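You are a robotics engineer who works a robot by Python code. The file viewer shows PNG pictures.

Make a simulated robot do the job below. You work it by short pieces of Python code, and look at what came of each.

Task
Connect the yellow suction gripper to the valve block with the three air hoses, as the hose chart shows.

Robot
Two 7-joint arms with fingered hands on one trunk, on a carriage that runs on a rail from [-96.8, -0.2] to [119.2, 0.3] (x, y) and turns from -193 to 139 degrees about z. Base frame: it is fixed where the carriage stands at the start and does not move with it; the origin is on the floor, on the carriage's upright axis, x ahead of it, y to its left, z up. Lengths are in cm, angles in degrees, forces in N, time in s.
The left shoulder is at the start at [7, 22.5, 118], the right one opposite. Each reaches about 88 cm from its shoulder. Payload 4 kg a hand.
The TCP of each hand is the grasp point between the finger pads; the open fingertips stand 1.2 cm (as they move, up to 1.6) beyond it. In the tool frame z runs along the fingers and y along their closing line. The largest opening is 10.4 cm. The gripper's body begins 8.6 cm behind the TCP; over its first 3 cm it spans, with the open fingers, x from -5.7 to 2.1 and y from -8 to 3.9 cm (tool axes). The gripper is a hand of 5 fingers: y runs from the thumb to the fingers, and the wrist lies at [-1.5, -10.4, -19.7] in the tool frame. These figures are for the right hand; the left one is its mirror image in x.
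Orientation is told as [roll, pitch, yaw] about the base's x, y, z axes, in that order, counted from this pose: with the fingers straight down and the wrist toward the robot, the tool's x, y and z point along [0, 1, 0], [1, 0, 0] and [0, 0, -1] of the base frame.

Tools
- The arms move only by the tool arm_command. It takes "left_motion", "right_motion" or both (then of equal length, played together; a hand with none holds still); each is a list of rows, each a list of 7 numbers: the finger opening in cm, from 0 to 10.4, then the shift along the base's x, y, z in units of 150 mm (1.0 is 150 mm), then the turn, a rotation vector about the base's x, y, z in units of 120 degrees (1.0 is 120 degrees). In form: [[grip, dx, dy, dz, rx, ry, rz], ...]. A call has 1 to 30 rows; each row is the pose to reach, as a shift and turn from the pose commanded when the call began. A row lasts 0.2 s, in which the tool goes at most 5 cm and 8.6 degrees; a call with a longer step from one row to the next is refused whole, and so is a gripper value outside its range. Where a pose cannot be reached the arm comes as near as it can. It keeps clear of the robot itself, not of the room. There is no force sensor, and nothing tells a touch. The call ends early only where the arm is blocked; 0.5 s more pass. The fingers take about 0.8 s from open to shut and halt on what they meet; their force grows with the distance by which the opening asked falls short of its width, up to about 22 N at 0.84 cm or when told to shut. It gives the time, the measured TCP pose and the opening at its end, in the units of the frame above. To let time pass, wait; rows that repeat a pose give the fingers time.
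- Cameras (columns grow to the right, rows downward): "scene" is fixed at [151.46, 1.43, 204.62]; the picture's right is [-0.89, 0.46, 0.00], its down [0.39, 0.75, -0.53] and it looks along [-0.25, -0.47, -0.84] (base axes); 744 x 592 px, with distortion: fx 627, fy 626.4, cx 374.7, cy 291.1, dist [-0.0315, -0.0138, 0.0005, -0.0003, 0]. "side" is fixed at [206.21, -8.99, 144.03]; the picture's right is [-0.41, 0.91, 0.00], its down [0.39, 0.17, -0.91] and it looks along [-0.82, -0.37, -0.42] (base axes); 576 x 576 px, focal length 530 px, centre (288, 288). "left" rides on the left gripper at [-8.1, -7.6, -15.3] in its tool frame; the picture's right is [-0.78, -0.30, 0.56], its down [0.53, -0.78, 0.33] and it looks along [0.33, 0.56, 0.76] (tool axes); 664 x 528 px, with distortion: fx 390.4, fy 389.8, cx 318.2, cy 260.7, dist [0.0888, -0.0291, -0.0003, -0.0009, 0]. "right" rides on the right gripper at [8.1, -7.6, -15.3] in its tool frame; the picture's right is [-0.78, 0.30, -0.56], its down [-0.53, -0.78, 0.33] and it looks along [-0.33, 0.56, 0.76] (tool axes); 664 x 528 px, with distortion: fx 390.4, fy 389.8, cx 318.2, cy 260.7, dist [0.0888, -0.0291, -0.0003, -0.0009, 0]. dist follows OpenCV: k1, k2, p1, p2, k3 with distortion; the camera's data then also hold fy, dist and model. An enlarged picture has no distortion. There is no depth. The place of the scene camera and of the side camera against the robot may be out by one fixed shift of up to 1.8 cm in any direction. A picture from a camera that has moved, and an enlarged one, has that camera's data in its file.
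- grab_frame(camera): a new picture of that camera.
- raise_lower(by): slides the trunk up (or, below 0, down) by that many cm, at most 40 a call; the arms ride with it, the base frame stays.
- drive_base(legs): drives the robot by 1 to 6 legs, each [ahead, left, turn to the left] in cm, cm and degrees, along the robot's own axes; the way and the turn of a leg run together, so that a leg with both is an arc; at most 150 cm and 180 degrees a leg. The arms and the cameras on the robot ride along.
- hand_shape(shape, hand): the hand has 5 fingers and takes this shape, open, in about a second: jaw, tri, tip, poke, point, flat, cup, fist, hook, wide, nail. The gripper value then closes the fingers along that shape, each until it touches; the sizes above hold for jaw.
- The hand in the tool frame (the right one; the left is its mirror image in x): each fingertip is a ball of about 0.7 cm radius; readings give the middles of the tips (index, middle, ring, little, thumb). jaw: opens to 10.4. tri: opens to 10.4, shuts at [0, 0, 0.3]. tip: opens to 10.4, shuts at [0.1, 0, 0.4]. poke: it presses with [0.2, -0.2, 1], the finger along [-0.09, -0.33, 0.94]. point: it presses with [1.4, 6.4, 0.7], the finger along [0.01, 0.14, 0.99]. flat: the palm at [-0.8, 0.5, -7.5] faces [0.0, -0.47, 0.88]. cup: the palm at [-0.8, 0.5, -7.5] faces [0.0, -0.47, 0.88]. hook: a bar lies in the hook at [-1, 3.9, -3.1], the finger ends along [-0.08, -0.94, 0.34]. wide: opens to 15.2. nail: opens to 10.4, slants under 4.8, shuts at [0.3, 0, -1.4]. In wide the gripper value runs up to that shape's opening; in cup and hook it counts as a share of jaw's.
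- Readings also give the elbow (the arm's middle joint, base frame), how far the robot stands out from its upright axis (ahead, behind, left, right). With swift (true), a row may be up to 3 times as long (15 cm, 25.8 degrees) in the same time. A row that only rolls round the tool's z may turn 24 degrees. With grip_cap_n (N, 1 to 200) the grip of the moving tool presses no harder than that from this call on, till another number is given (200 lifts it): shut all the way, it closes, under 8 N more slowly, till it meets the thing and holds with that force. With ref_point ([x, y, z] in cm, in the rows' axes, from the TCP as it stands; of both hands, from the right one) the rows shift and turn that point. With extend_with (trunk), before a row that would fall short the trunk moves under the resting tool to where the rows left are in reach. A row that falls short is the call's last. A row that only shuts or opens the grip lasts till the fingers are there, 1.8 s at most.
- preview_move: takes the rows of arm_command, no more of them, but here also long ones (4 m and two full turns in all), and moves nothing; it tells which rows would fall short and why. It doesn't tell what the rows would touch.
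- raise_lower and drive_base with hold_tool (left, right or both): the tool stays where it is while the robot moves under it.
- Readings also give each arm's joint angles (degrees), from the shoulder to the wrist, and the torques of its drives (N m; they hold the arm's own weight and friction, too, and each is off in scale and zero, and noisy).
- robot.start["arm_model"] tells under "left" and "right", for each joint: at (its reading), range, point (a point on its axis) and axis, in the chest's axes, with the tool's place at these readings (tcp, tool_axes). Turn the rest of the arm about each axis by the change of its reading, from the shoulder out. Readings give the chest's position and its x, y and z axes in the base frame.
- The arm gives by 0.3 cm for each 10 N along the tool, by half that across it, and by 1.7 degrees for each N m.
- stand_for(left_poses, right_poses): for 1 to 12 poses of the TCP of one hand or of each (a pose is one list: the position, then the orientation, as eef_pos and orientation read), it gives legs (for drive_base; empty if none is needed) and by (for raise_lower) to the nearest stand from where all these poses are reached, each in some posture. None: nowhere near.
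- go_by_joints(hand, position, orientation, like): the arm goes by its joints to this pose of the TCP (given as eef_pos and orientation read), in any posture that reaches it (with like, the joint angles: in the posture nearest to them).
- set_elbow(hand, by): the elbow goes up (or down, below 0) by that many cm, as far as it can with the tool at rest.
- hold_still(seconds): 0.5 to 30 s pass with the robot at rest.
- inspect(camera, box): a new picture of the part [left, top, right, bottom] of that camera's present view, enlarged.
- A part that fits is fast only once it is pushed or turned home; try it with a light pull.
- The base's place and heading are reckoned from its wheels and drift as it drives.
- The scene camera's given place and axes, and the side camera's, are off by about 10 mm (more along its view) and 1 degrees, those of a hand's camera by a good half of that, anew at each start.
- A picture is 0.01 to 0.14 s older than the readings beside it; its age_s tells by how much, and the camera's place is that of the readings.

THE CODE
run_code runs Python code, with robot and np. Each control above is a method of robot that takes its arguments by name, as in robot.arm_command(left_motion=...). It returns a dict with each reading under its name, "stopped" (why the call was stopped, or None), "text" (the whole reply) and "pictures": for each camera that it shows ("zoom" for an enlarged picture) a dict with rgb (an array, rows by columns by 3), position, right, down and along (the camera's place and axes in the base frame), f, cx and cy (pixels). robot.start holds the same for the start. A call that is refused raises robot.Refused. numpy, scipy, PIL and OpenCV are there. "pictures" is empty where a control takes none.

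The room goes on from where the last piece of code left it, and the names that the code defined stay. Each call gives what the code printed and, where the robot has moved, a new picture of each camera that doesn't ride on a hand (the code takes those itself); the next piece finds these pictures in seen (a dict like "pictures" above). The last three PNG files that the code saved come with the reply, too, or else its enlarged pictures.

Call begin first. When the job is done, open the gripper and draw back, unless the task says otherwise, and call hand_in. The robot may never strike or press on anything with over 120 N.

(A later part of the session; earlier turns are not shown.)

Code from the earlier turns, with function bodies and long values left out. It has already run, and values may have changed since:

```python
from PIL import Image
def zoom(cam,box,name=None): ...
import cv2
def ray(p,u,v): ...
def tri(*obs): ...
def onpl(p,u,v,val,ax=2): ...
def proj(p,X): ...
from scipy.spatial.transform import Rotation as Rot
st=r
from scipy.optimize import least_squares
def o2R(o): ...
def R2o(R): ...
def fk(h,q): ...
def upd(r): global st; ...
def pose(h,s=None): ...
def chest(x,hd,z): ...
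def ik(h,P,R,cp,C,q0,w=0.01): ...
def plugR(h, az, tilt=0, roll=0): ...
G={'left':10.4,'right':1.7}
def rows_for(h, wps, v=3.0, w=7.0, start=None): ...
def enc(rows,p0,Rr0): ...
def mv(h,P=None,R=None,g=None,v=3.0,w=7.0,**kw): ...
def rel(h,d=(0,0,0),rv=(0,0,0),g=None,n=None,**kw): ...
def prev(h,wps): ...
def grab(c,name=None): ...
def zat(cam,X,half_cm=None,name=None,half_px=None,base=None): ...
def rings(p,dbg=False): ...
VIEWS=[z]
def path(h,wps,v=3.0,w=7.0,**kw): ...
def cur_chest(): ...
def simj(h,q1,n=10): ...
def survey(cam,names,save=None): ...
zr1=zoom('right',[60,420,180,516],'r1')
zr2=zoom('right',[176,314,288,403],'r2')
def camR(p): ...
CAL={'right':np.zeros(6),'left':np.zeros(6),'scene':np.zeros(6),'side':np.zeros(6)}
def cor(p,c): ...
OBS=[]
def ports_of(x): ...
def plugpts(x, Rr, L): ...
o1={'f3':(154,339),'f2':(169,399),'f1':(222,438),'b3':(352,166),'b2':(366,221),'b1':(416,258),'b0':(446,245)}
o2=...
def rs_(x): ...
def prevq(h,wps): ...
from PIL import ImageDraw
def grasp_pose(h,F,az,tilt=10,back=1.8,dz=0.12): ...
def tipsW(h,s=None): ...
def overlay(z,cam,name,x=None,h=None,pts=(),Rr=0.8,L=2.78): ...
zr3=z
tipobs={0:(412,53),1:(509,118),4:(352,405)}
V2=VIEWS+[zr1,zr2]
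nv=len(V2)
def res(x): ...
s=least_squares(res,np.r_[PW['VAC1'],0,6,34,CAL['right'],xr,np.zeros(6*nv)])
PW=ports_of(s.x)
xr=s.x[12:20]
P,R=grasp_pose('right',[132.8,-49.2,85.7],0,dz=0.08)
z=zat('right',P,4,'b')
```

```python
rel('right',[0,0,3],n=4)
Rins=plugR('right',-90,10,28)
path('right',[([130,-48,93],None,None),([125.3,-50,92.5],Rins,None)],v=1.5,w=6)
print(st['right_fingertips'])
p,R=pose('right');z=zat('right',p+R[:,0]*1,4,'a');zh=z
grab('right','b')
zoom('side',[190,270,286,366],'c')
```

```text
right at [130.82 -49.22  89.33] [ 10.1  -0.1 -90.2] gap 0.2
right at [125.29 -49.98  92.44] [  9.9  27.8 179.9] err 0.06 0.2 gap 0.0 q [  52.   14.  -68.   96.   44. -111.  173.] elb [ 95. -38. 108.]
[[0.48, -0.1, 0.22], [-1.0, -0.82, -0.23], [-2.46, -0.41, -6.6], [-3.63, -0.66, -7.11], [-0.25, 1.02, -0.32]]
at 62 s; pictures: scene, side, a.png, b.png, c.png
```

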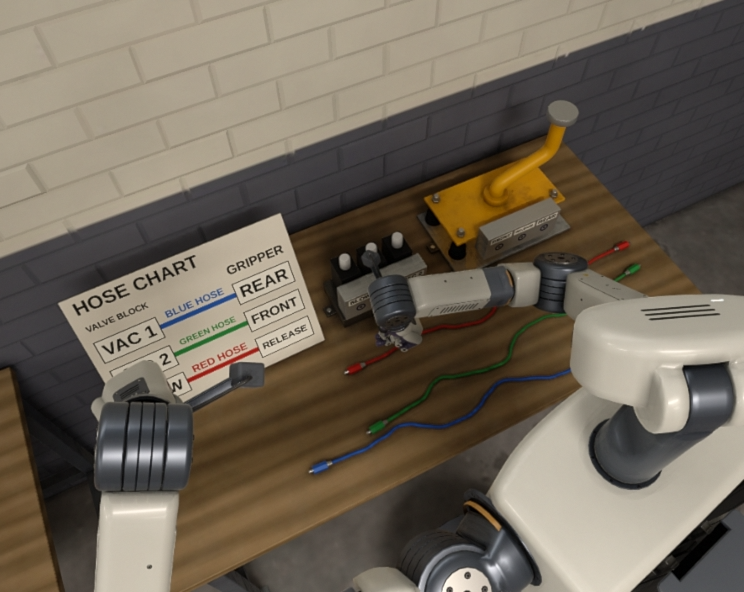

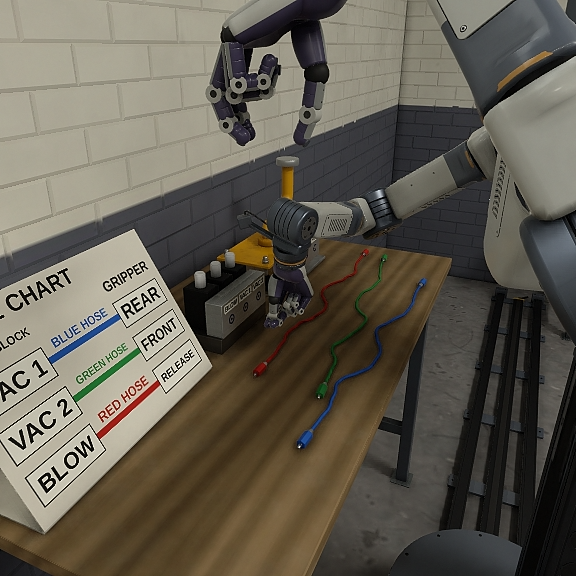

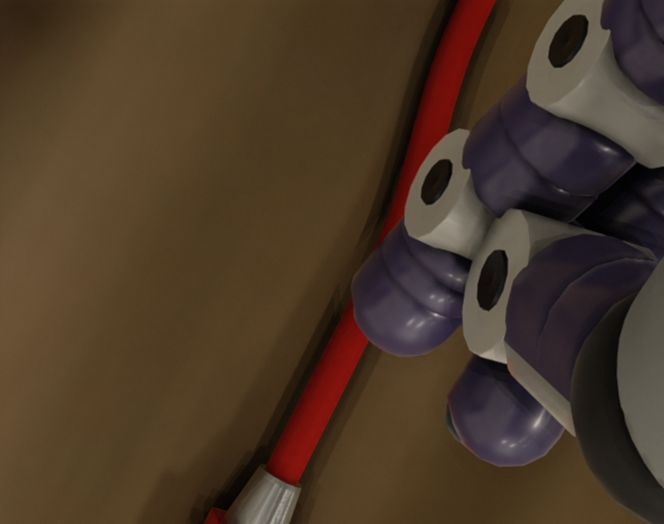

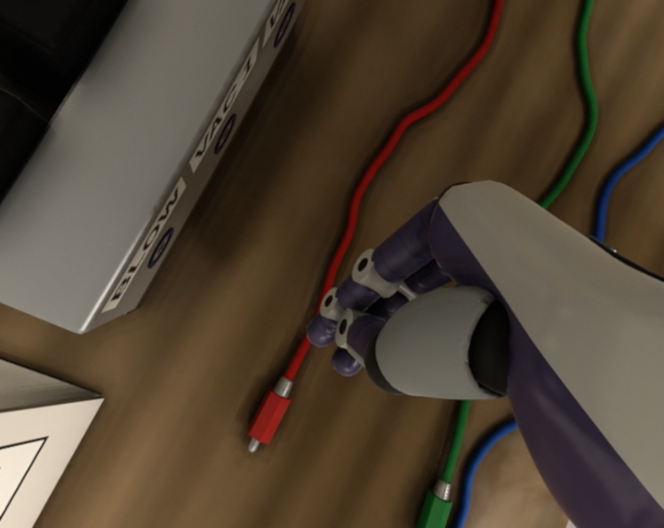

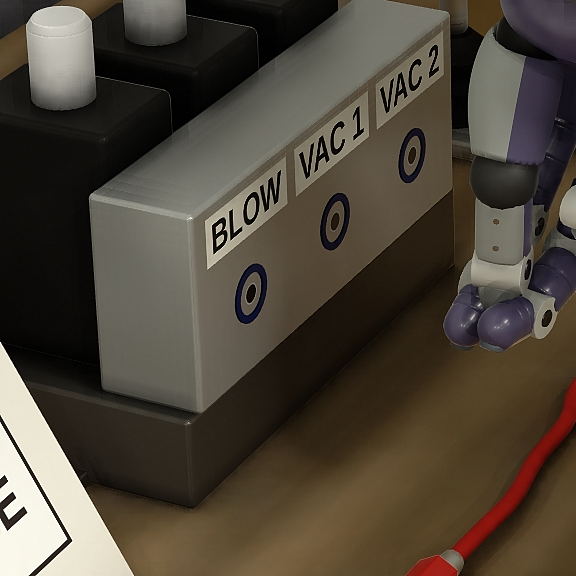

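```python
def cmask(z,col):
    im=cv2.GaussianBlur(z['rgb'].astype(np.float32),(0,0),0.8);r,g,b=im[...,0],im[...,1],im[...,2];s=im.sum(2)+15
    if col=='red': m=(r-np.maximum(g,b))/s>0.30
    elif col=='green': m=(g-np.maximum(r,b))/s>0.12
    else: m=((b-r)/s>0.2)&((g-r)/s>0.03)
    return cv2.morphologyEx(m.astype(np.uint8),cv2.MORPH_OPEN,np.ones((3,3)))
HR,HL=0.785,2.76
def body_pts(z,cam,col,x0):
    c=cor(z,cam);m=cmask(z,col);n,lab,stt,cen=cv2.connectedComponentsWithStats(m)
    M=plugpts(np.array(x0,float),HR,HL)[1];u=proj(c,np.array(x0[:3])-M[:,0]*1.4)
    dt=cv2.distanceTransform(m,cv2.DIST_L2,3);sc=c['f']/((np.array(x0[:3])-c['position'])@c['along'])
    ks=[k for k in range(1,n) if dt[lab==k].max()>0.4*sc]
    k=min(ks,key=lambda k:np.linalg.norm(cen[k]-u));yy,xx=np.nonzero(lab==k)
    return c,cv2.convexHull(np.c_[xx,yy].astype(np.int32))[:,0].astype(float),sc
DIRS=np.array([[np.cos(a),np.sin(a)] for a in np.linspace(0,2*np.pi,48,endpoint=False)])
def fit_plug(views,col,x0,sig=(3,3,0.03,30,1,40),name=None,rolls=(-30,-15,0,15)):
    x0=np.array(x0,float);B=[body_pts(z,cam,col,x0) for z,cam in views];best=None
    def f(x):
        d,_=plugpts(x,HR,HL);out=[]
        for c,h,sc in B:
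            U=np.array([proj(c,v) for v in d.values()]);out+=list(((U@DIRS.T).max(0)-(h@DIRS.T).max(0)-0.5)/sc/0.03)
        return np.r_[out,(x-x0)/sig*3]
    for ro in rolls:
        xi=x0.copy();xi[5]=ro;s=least_squares(f,xi,loss='soft_l1',x_scale=[.1,.1,.1,2,2,5])
        if best is None or s.cost<best.cost: best=s
    if name:
        for i,(z,cam) in enumerate(views): overlay(z,cam,name+str(i),best.x,Rr=HR,L=HL)
    print('plug',best.x,'cost',round(best.cost,1));return best.x
ZC=85.75
rel('right',g=3.2)
mv('right',[130,-50,91],plugR('right',0,0,0))
z=zat('right',xr[:3]-[1.4,0,0],4)
xr=fit_plug([(z,'right')],'red',[132.8,-49.2,ZC,0,0,-30],name='a')
```

```text
right at [125.3  -49.99  92.42] [ 10.   27.6 180. ] gap 1.24
right at [130.15 -49.91  91.09] [ -0.5   0.2 -90.1] err 0.2 0.5 gap 1.24 q [ 71.  12. -98.  98.  33. -88. 102.] elb [ 98. -43. 117.]
plug [133.04 -48.87  85.75  -0.5   -0.14 -27.46] cost 6.1
at 71 s; pictures: scene, side, a0.png
```

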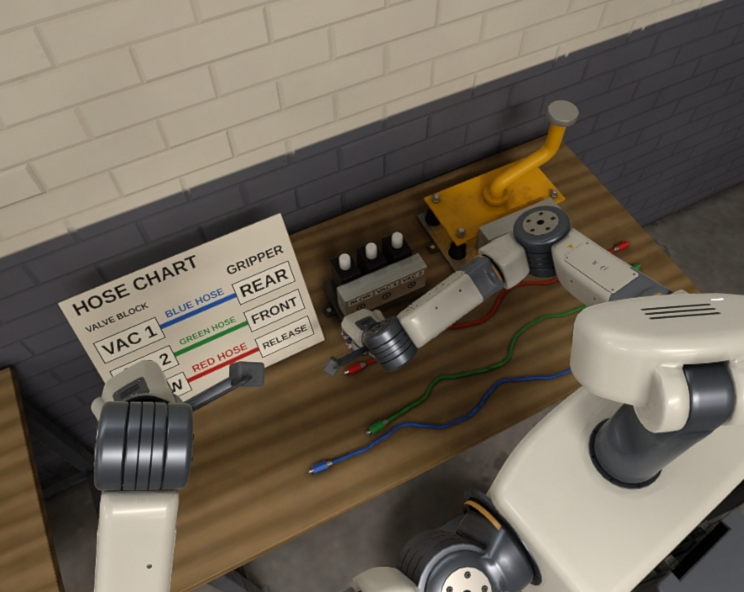

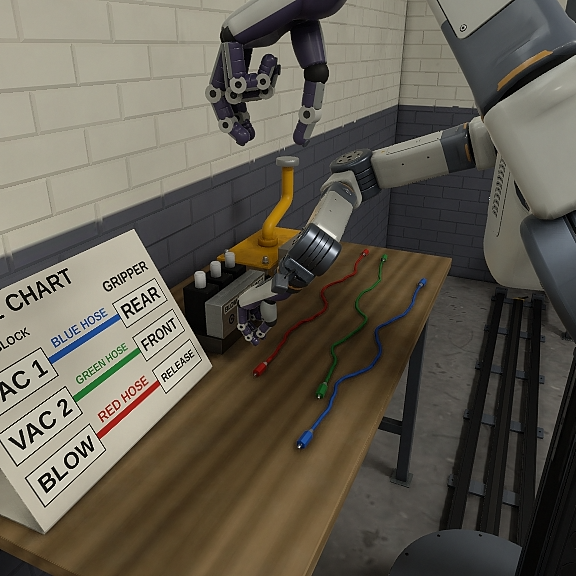

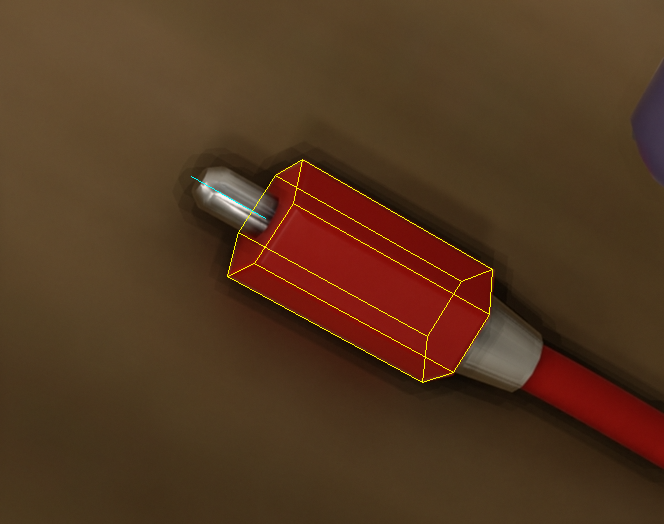

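```python
rel('right',[0,3,2],n=3)
rel('right',g=7,n=4);print(st['right_fingertips'])
rel('right',g=3,n=3);print(st['right_fingertips'])
```

```text
right at [130.03 -46.93  93.1 ] [ -0.1   0.  -90.1] gap 1.24
right at [130.03 -46.98  93.08] [ -0.2   0.1 -90.1] gap 6.89
[[0.82, 4.1, 0.44], [-0.89, 4.16, 0.38], [-2.51, -0.71, -5.58], [-3.59, -0.75, -6.23], [-0.04, -4.28, 0.31]]
right at [130.03 -46.98  93.08] [ -0.2   0.1 -90.1] gap 3.19
[[0.87, 2.17, 0.36], [-0.96, 2.21, 0.25], [-2.46, -0.72, -5.48], [-3.61, -0.9, -6.24], [0.01, -2.31, 0.3]]
at 77 s; pictures: scene, side
```

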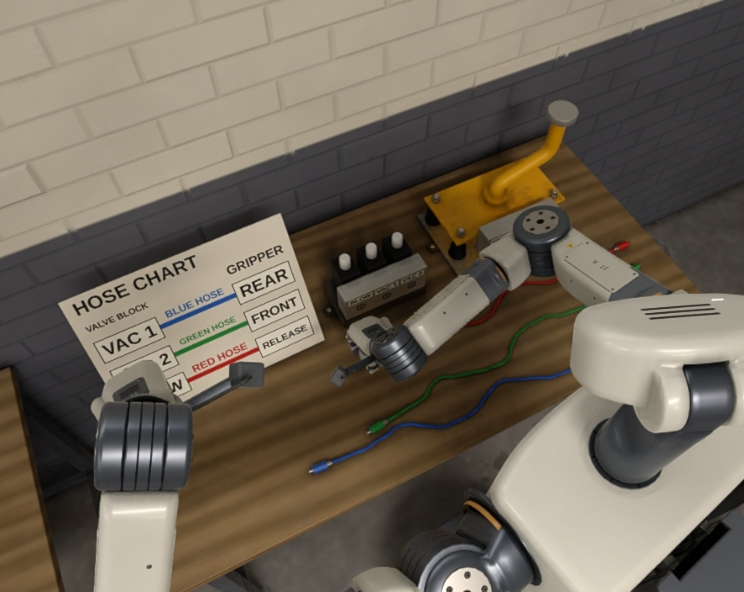

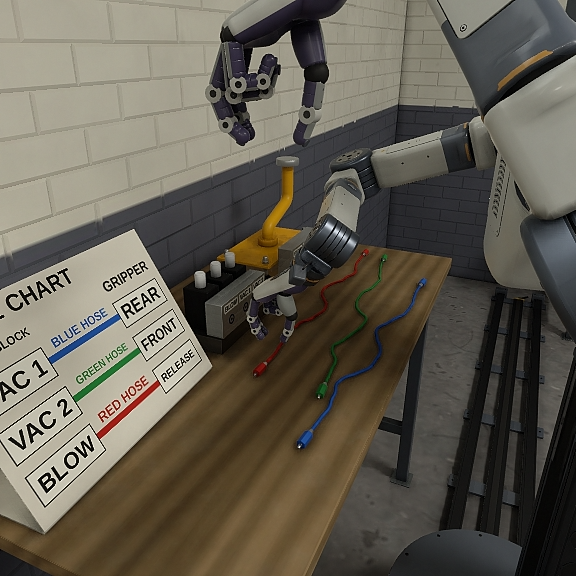

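```python
P,R=grasp_pose('right',xr[:3],xr[3],tilt=0,back=1.75,dz=0)
mv('right',P+[0,0,2],R,g=2.6,v=1.5)
mv('right',P+[0,0,0.4],R,v=0.8)
for i in range(5):
    rel('right',[0,0,-0.15],n=2);print(st['right_joint torques'],np.array(st['right_fingertips'])[[0,1,4],2])
zoom('side',[215,320,311,416],'a')
```

```text
right at [131.27 -48.76  87.92] [  0.1   0.  -90.2] err 0.22 0.3 gap 2.29 q [  67.    9. -100.   94.   30.  -87.  104.] elb [ 99. -42. 114.]
right at [131.51 -48.92  86.5 ] [  0.1  -0.1 -90.7] err 0.23 0.2 gap 2.28 q [  67.    8. -101.   92.   29.  -86.  105.] elb [ 99. -41. 114.]
right at [131.24 -48.97  86.34] [  0.1  -0.2 -90.7] gap 2.28
[11.21, -2.39, 6.67, 2.56, -0.77, -0.12, 0.07] [0.39 0.44 0.43]
right at [131.3  -48.93  86.24] [  0.1  -0.1 -90.6] gap 2.69
[10.78, -4.02, 6.15, 2.38, -0.67, -0.08, 0.1] [0.39 0.44 0.27]
right at [131.32 -48.9   86.19] [  0.1  -0.1 -90.6] gap 2.86
[11.1, -2.58, 6.24, 2.19, -0.5, -0.07, -0.03] [0.32 0.44 0.21]
right at [131.28 -49.14  86.14] [  0.2  -0.3 -90.8] gap 2.58
[9.93, -2.8, 5.46, 2.43, -0.11, -0.16, -0.08] [0.3  0.28 0.16]
right at [131.49 -48.95  86.2 ] [  0.3  -0.3 -90.8] gap 2.5
[8.4, -1.85, 3.99, 1.81, 0.35, -0.02, -0.13] [0.41 0.46 0.25]
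at 83 s; pictures: scene, side, a.png
```

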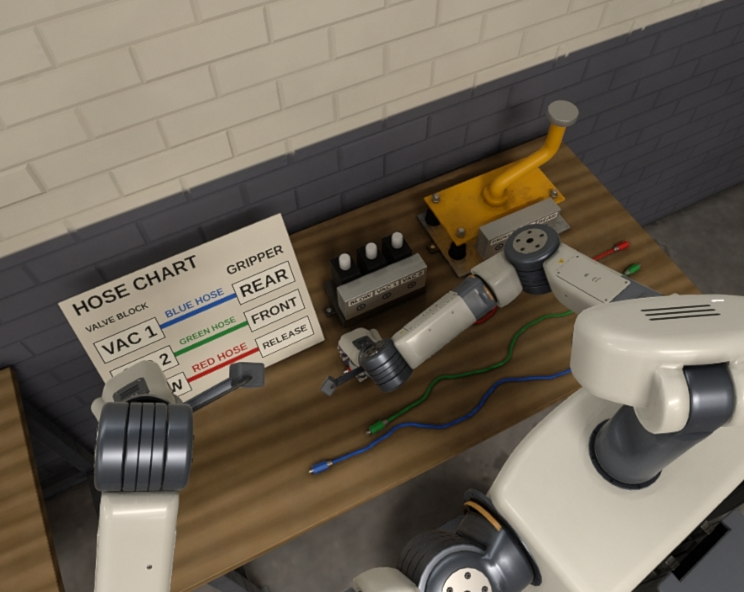

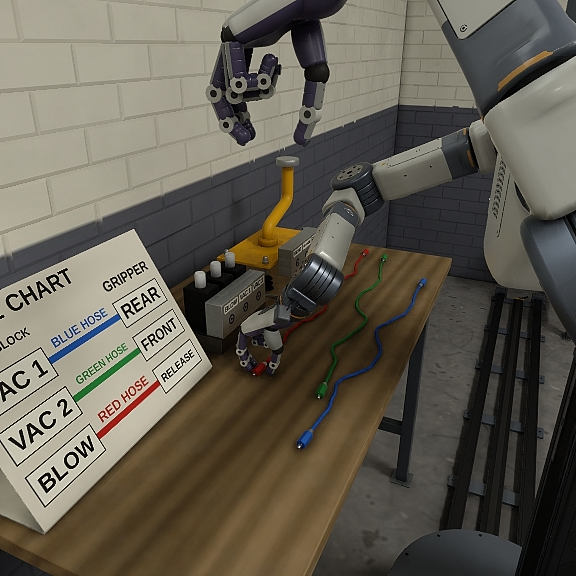

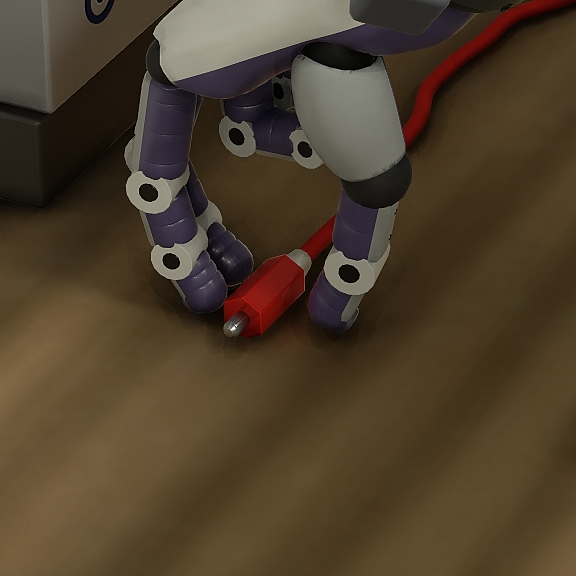

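```python
rel('right',[0,0,0.35],n=2)
rel('right',g=1.6,n=2);rel('right',g=0.9,n=3);print(np.array(st['right_fingertips'])[[0,1,4]])
zoom('side',[215,320,311,416],'a')
rel('right',[0,0,1.2],n=4);print(np.array(st['right_fingertips'])[[0,1,4]])
zoom('side',[215,320,311,416],'b')
p,R=pose('right');zh=zat('right',p+R[:,0]*0.5,4,'c')
```

```text
right at [131.46 -48.87  86.3 ] [  0.1  -0.1 -90.6] gap 2.73
right at [131.42 -48.82  86.27] [  0.    0.  -90.6] gap 1.79
right at [131.42 -48.87  86.31] [  0.1  -0.2 -90.7] gap 1.38
[[ 0.87  1.48  0.34]
 [-0.78  1.32  0.33]
 [-0.02 -1.24  0.22]]
right at [131.4  -48.98  87.31] [  0.   -0.1 -90.7] gap 0.86
[[ 0.83  0.98  0.31]
 [-0.9   0.86  0.19]
 [-0.01 -0.63  0.02]]
at 87 s; pictures: scene, side, a.png, b.png, c.png
```

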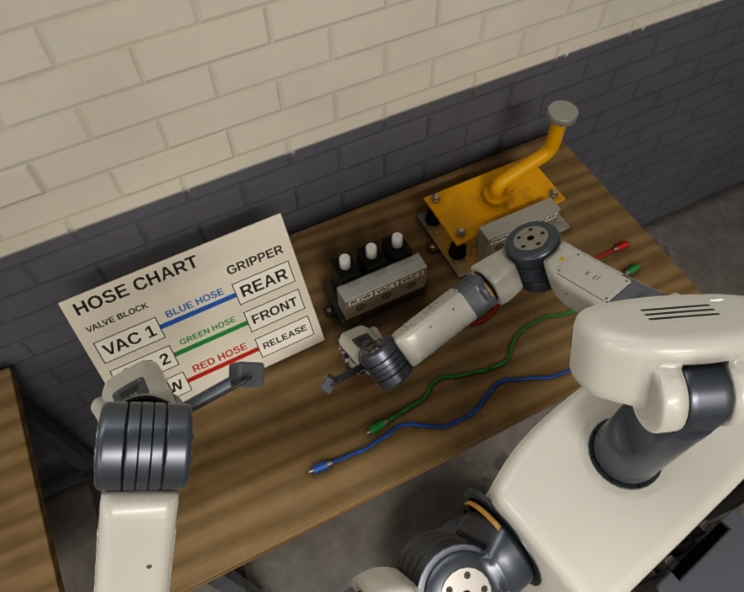

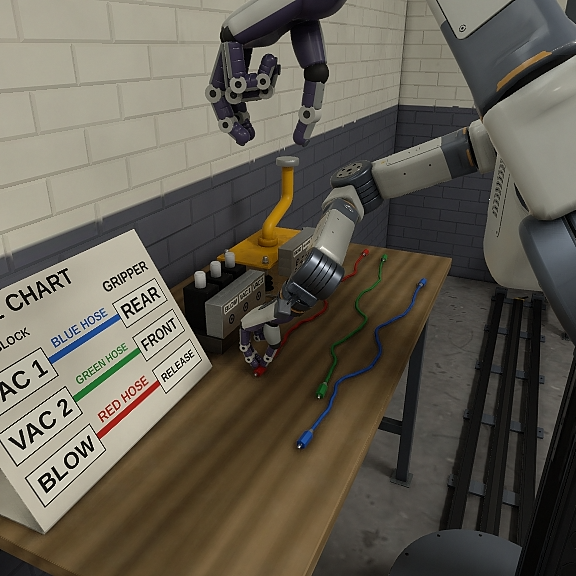

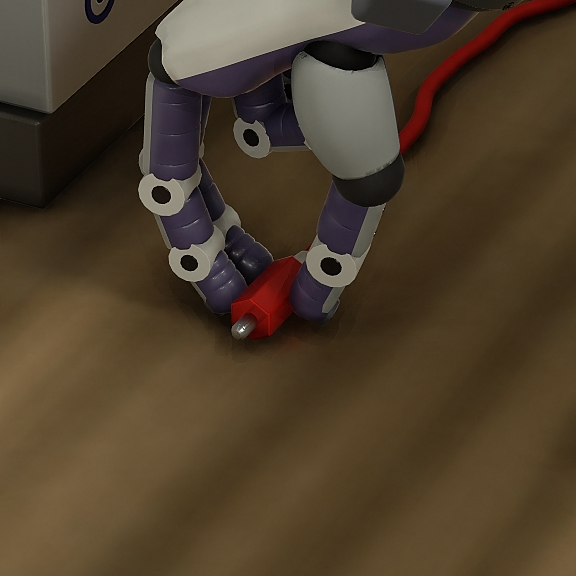

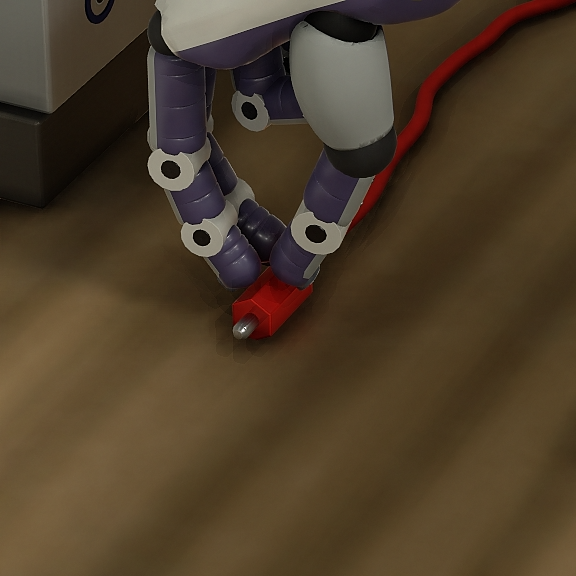

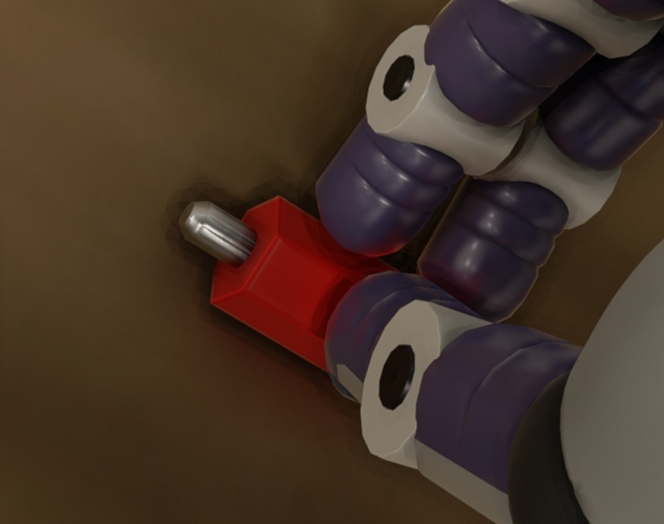

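```python
rel('right',g=3,n=2);rel('right',[0,0,4],n=3)
upd(robot.hand_shape(shape='nail',hand='right'));G['right']=10.4
ims=[]
for g in [4.8,3.0,2.4,1.4,0.7]:
    rel('right',g=g,n=3);print(g,np.array(st['right_fingertips'])[[0,4,1]].ravel())
    if g in (3.0,1.4): ims.append(zoom('side',[215,290,311,386])['rgb'])
Image.fromarray(np.hstack(ims)).save('a.png')
p,R=pose('right');zat('right',p,5,'b')
```

```text
right at [131.41 -48.99  87.31] [  0.2  -0.1 -90.6] gap 2.82
right at [131.41 -48.91  91.41] [  0.1   0.  -90.7] gap 2.82
right at [131.42 -48.9   91.38] [  0.1   0.  -90.6] gap 4.84
4.8 [ 0.13  3.12 -1.45  0.07 -3.24 -1.46 -0.92 -0.37 -4.8 ]
right at [131.43 -48.9   91.38] [  0.1   0.  -90.6] gap 2.99
3.0 [ 0.25  2.22 -1.34  0.21 -2.3  -1.53 -0.92 -0.37 -4.69]
right at [131.42 -48.9   91.38] [  0.1   0.  -90.6] gap 2.32
2.4 [ 0.21  1.95 -1.37  0.15 -2.02 -1.52 -0.92 -0.37 -4.69]
right at [131.42 -48.9   91.38] [  0.1   0.  -90.6] gap 1.38
1.4 [ 0.33  1.39 -1.23  0.27 -1.52 -1.43 -0.92 -0.37 -4.69]
right at [131.42 -48.9   91.38] [  0.1   0.  -90.6] gap 0.69
0.7 [ 0.3   1.08 -1.26  0.18 -1.08 -1.54 -0.92 -0.37 -4.69]
at 98 s; pictures: scene, side, a.png, b.png
```

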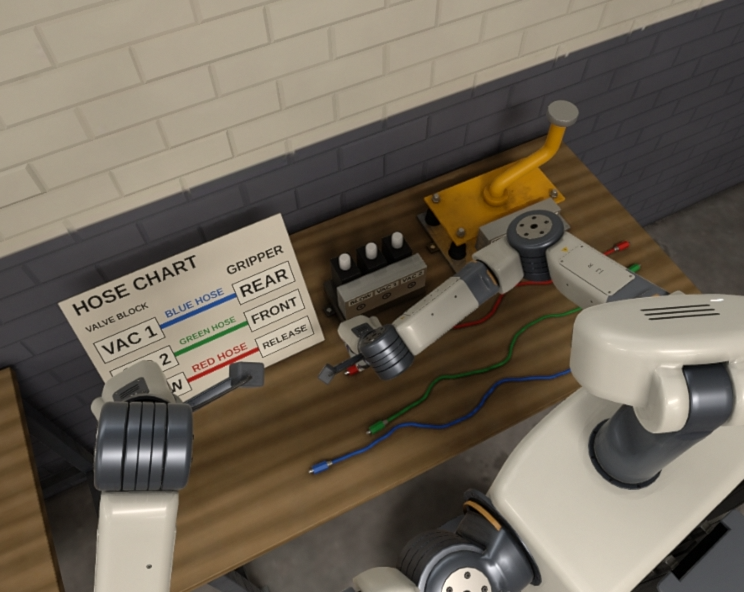

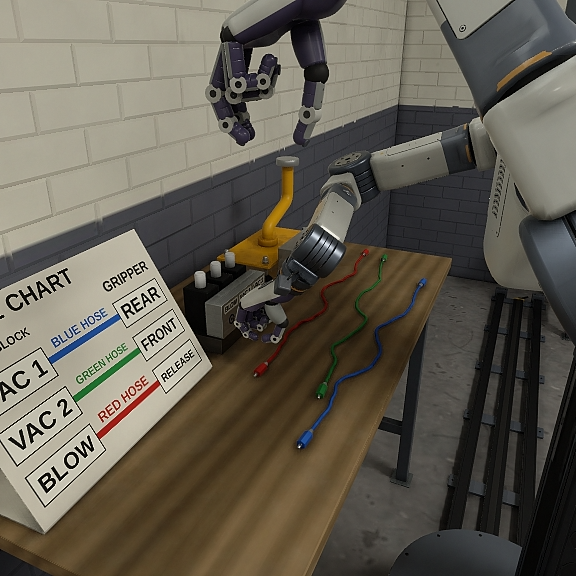

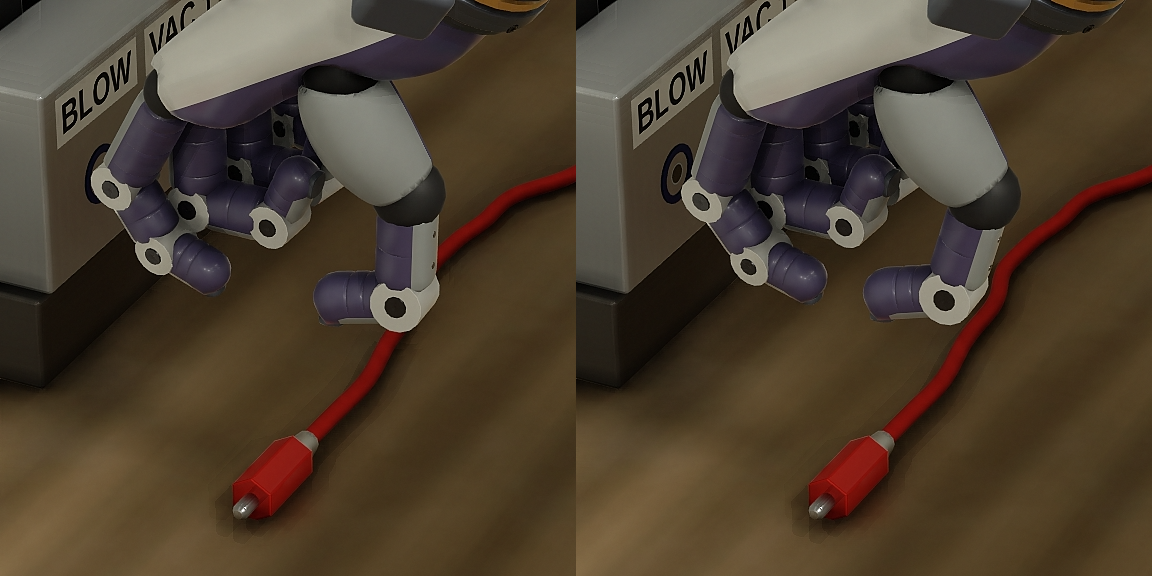

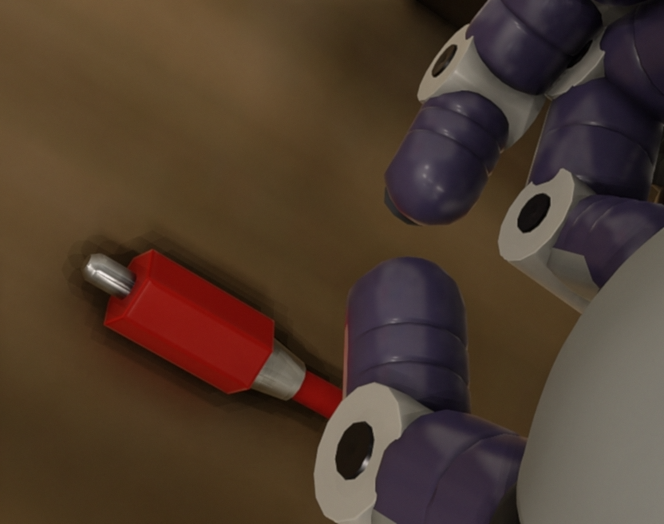

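```python
z=zat('right',xr[:3]-[1.4,0,0],4)
xr=fit_plug([(z,'right')],'red',[133,-48.7,85.72,0,0,-30])
def nail_pose(h,F,az,tilt=0,back=1.7,ztip=85.85):
    s=1 if h=='right' else -1
    R=plugR(h,az,tilt,0);a=np.array([np.cos(np.radians(az)),np.sin(np.radians(az)),0])
    c=np.array(F,float)-a*back;c[2]=ztip
    return c-R@np.array([0.27*s,-0.04,-1.4]),R
P,R=nail_pose('right',xr[:3],xr[3])
rel('right',g=2.6,n=2)
mv('right',P+[0,0,2],R,v=1.5)
mv('right',P+[0,0,0.5],R,v=0.8)
for i in range(4):
    rel('right',[0,0,-0.18],n=2);print(st['right_joint torques'],tipsW('right')[[0,4]].ravel())
zoom('side',[215,320,311,416],'a')
```

```text
plug [132.94 -48.87  85.72  -1.55  -0.31 -28.78] cost 8.0
right at [131.43 -48.9   91.38] [  0.1   0.  -90.6] gap 2.53
right at [130.89 -48.94  86.28] [  0.    0.  -91.8] err 0.2 0.2 gap 2.53 q [  66.    9. -101.   93.   29.  -86.  106.] elb [ 99. -41. 114.]
right at [130.93 -48.88  85.05] [ -0.1   0.  -91.3] err 0.11 0.3 gap 2.53 q [  65.    9. -102.   91.   28.  -85.  106.] elb [ 99. -41. 113.]
right at [130.94 -48.88  84.84] [ -0.1   0.  -91.3] gap 2.53
[10.91, -3.67, 6.36, 2.15, -0.78, -0.12, 0.03] [131.15 -50.97  86.15 131.27 -46.79  86.38]
right at [130.87 -48.86  84.73] [ -0.1   0.  -91.3] gap 2.53
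[11.29, -3.65, 6.27, 2.3, -0.73, -0.17, 0.05] [131.08 -50.95  86.04 131.2  -46.77  86.27]
right at [130.99 -48.84  84.61] [ -0.1   0.  -91.3] gap 2.53
[10.98, -3.92, 6.42, 2.36, -0.77, -0.15, 0.03] [131.2  -50.93  85.92 131.32 -46.75  86.15]
right at [130.98 -48.93  84.43] [  0.    0.1 -91.4] gap 2.54
[10.85, -3.88, 6.06, 2.37, -0.63, -0.13, -0.02] [131.18 -51.02  85.74 131.31 -46.84  85.97]
at 103 s; pictures: scene, side, a.png
```

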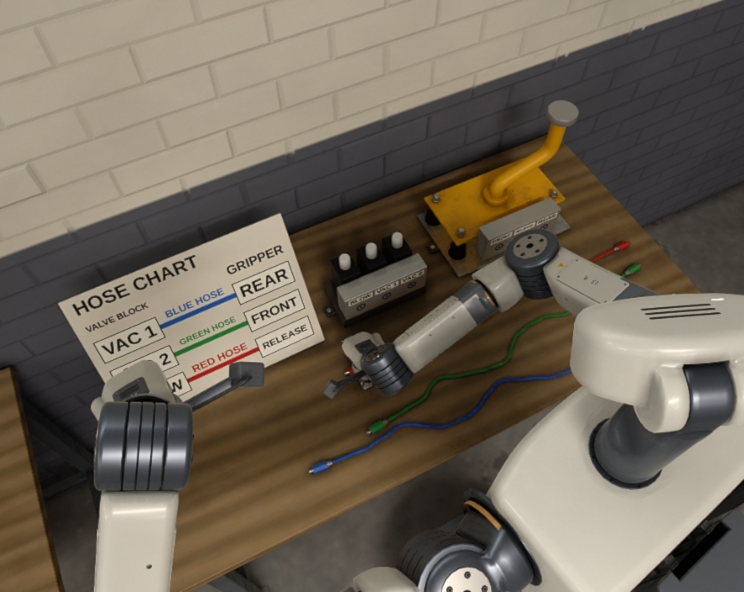

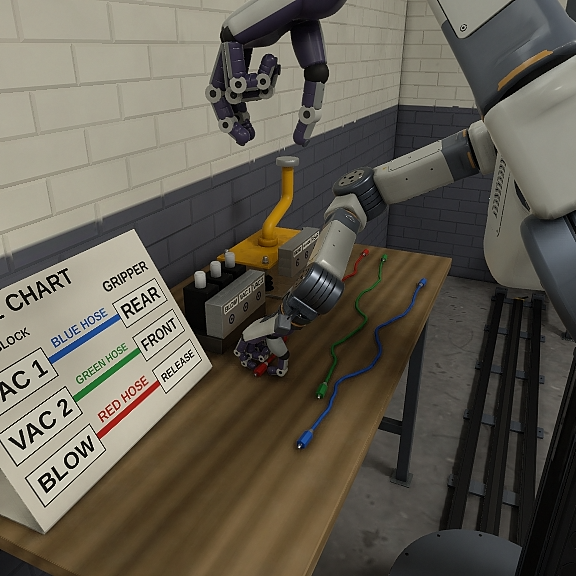

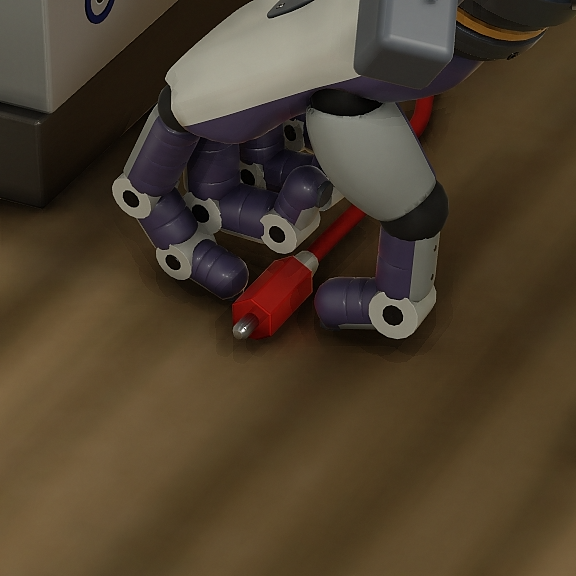

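```python
rel('right',[0,0,-0.15],n=2);print(st['right_joint torques'],tipsW('right')[[0,4]].ravel())
rel('right',g=0,n=1,grip_cap_n=5);print(np.array(st['right_fingertips'])[[0,4]].ravel())
zoom('side',[215,320,311,416],'a')
rel('right',[0,0,1.6],n=2);print(np.array(st['right_fingertips'])[[0,4]].ravel())
zoom('side',[215,320,311,416],'b')
p,R=pose('right');zh=zat('right',p+R@[0.8,0,-1.4],4,'c')
```

```text
right at [130.88 -48.86  84.32] [ -0.1   0.1 -91.3] gap 2.72
[10.93, -3.79, 6.32, 2.19, -0.72, -0.12, -0.01] [131.08 -50.97  85.66 131.21 -46.77  85.86]
right at [130.98 -48.76  84.29] [  0.   -0.1 -91.5] gap 1.53
[ 0.32  1.34 -1.42  0.21 -1.64 -1.46]
right at [130.9  -48.9   86.03] [  0.    0.  -91.5] gap 1.08
[ 0.35  1.02 -1.34  0.24 -1.42 -1.52]
at 106 s; pictures: scene, side, a.png, b.png, c.png
```

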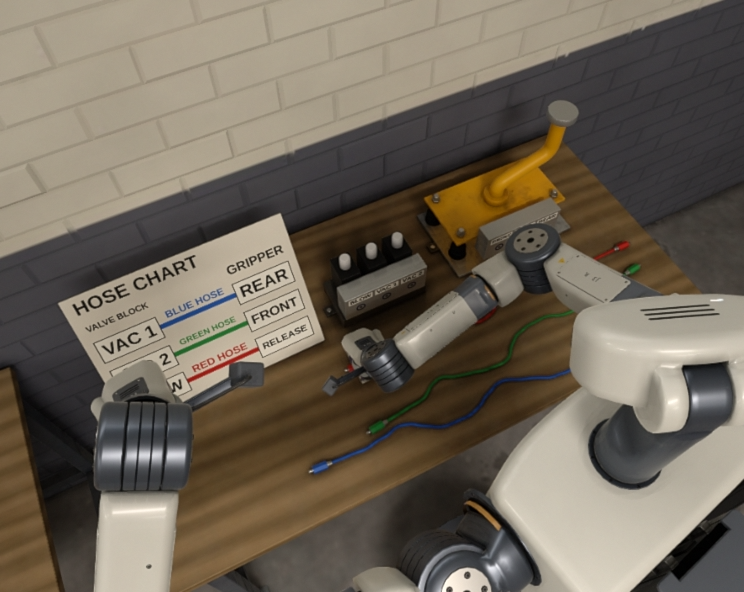

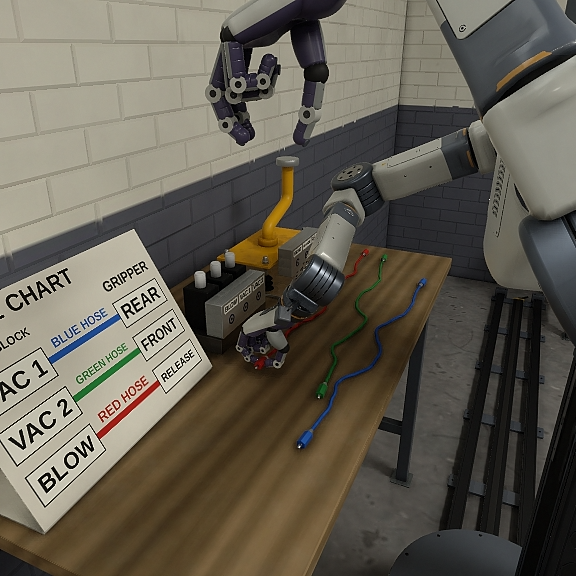

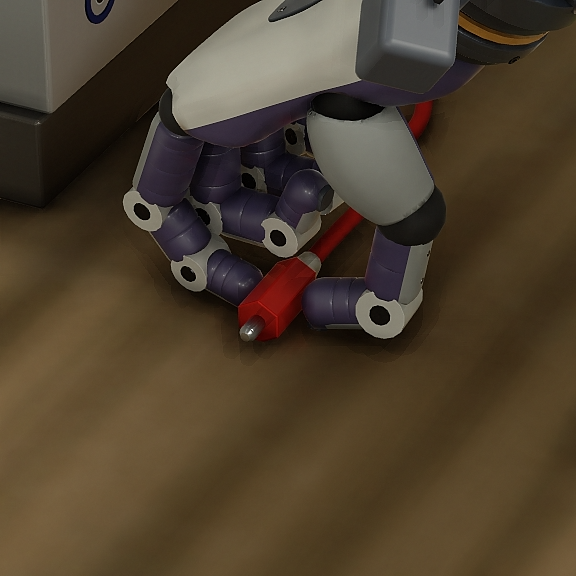

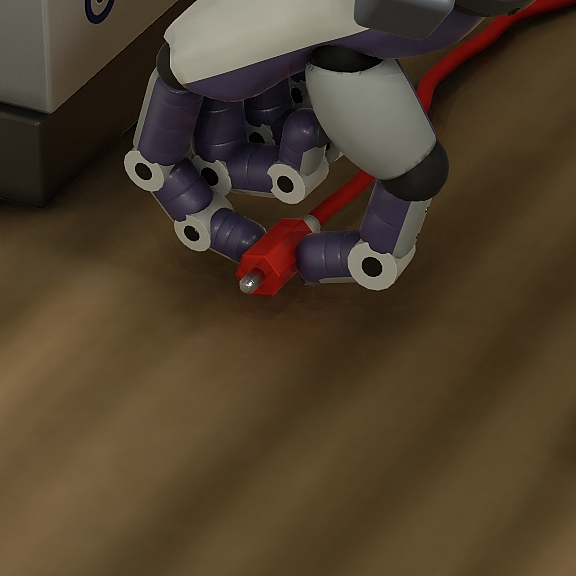

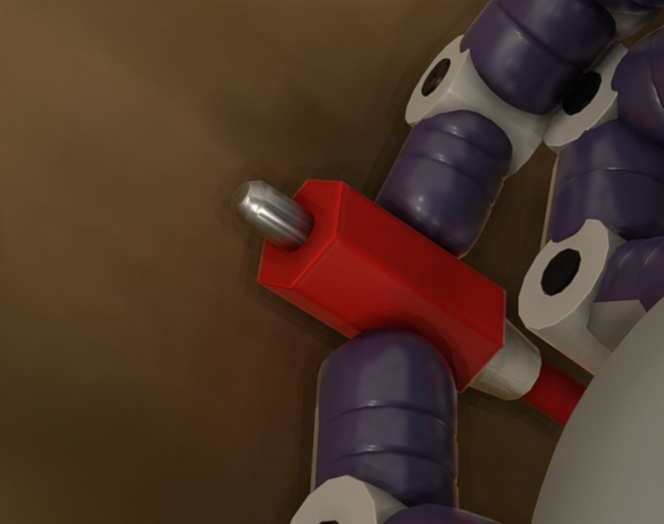

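```python
def toolview(z,h):
    # camera expressed in a level 'plug' frame: X = toward plug tip (tool +-x), Z = -tool z
    p,R=pose(h,z['st']);s=1 if h=='right' else -1
    B=R@np.diag([s,-s,-1.]);q=dict(z);q['position']=B.T@(np.array(z['position'])-p)
    for k in ['right','down','along']: q[k]=B.T@np.array(z[k])
    return q
def inhand(h,col,x0=(1.9,0.1,1.4,0,0,0),name=None,sig=(2,2,0.4,30,30,90)):
    p,R=pose(h);s=1 if h=='right' else -1
    z=zat(h,p+R@[0.8*s,0,-x0[2]],4);zt=toolview(z,h)
    x=fit_plug([(zt,h)],col,x0,sig=sig,name=name,rolls=(-20,0,20));print('   tips',np.array(st[h+'_fingertips'])[[0,4]].ravel());return x
xh=inhand('right','red',name='a')
upd(robot.hold_still(seconds=4));xh=inhand('right','red')
rel('right',g=0,n=2,grip_cap_n=10);xh=inhand('right','red')
upd(robot.hold_still(seconds=3));xh=inhand('right','red',name='b')
```

```text
plug [ 2.03  0.26  1.32  2.19  4.05 13.51] cost 4.8
   tips [ 0.35  1.02 -1.34  0.24 -1.42 -1.52]
plug [ 2.04  0.27  1.34  1.84  5.05 14.  ] cost 5.4
   tips [ 0.29  1.09 -1.43  0.24 -1.42 -1.52]
right at [130.92 -48.89  86.01] [ -0.1   0.  -91.2] gap 0.87
plug [ 1.99  0.39  1.38  5.04  5.64 13.62] cost 7.2
   tips [ 0.25  1.05 -1.48  0.23 -1.38 -1.43]
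plug [ 2.03  0.3   1.27  1.93  4.46 13.03] cost 7.3
   tips [ 0.25  1.05 -1.48  0.32 -1.3  -1.58]
at 113 s; pictures: scene, side, a0.png, b0.png
```

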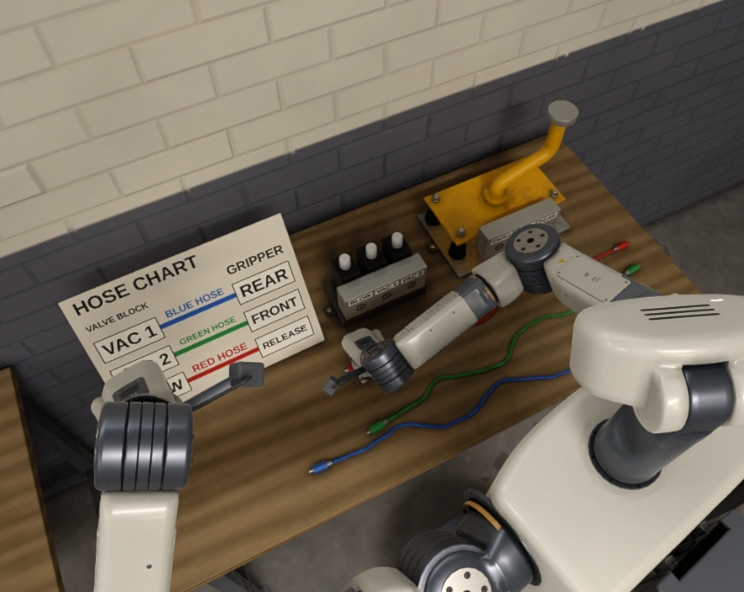

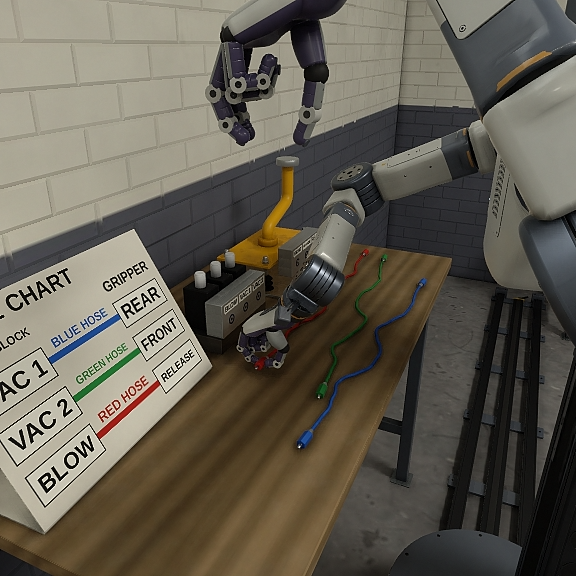

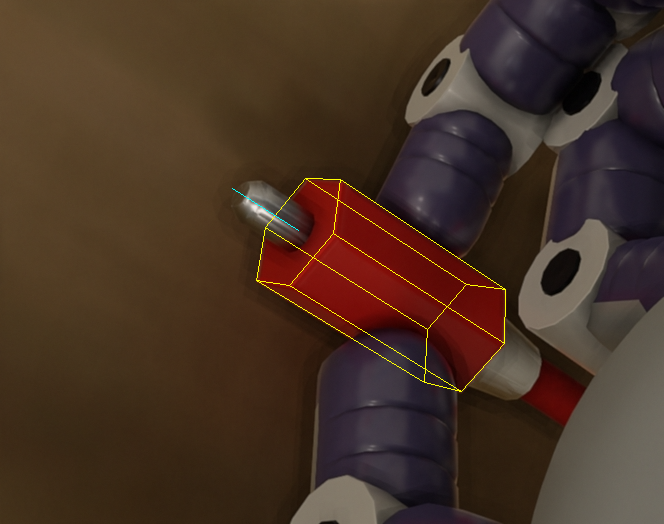

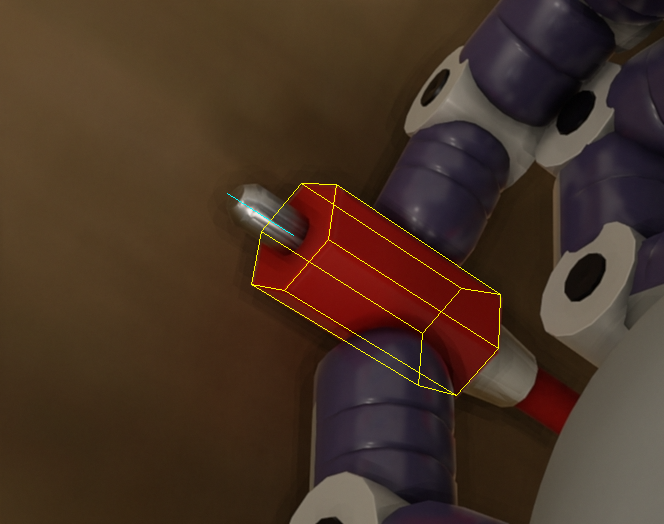

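```python
def plugW(h,xh,s_=None):
    p,R=pose(h,s_);s=1 if h=='right' else -1;B=R@np.diag([s,-s,-1.]);M=plugpts(np.array(xh),HR,HL)[1]
    return p+B@xh[:3],B@M[:,0]
def ins_pose(h,xh,F,roll,a=(0,-1,0)):
    # tool pose which puts the plug's front-face centre at F with its axis along a
    s=1 if h=='right' else -1;R=plugR(h,-90,0,roll);D=np.diag([s,-s,-1.]);M=plugpts(np.array(xh),HR,HL)[1]
    a0=R@D@M[:,0];a=np.array(a,float);a/=np.linalg.norm(a);k=np.cross(a0,a)
    R=Rot.from_rotvec(k/np.linalg.norm(k)*np.arcsin(np.linalg.norm(k))).as_matrix()@R
    return np.array(F)-R@D@np.array(xh[:3]),R
P,R=ins_pose('right',xh,PW['BLOW']+[0,6,0],32)
path('right',[([130,-48.5,89],None,None),(P,R,None)],v=1.2,w=5)
xh=inhand('right','red',name='a');print(plugW('right',xh))
grab('right','b')
zoom('side',[200,270,296,366],'c')
```

```text
right at [125.69 -50.36  90.19] [ -6.   31.8 177.2] err 0.16 0.5 gap 0.81 q [  53.   14.  -64.   86.   56. -106.  160.] elb [ 95. -39. 108.]
plug [ 2.04  0.29  1.33  6.1   4.7  12.99] cost 5.9
   tips [ 0.25  1.05 -1.48  0.16 -1.42 -1.52]
(array([125.25, -52.51,  91.28]), array([ 0.05, -1.  ,  0.04]))
at 118 s; pictures: scene, side, a0.png, b.png, c.png
```

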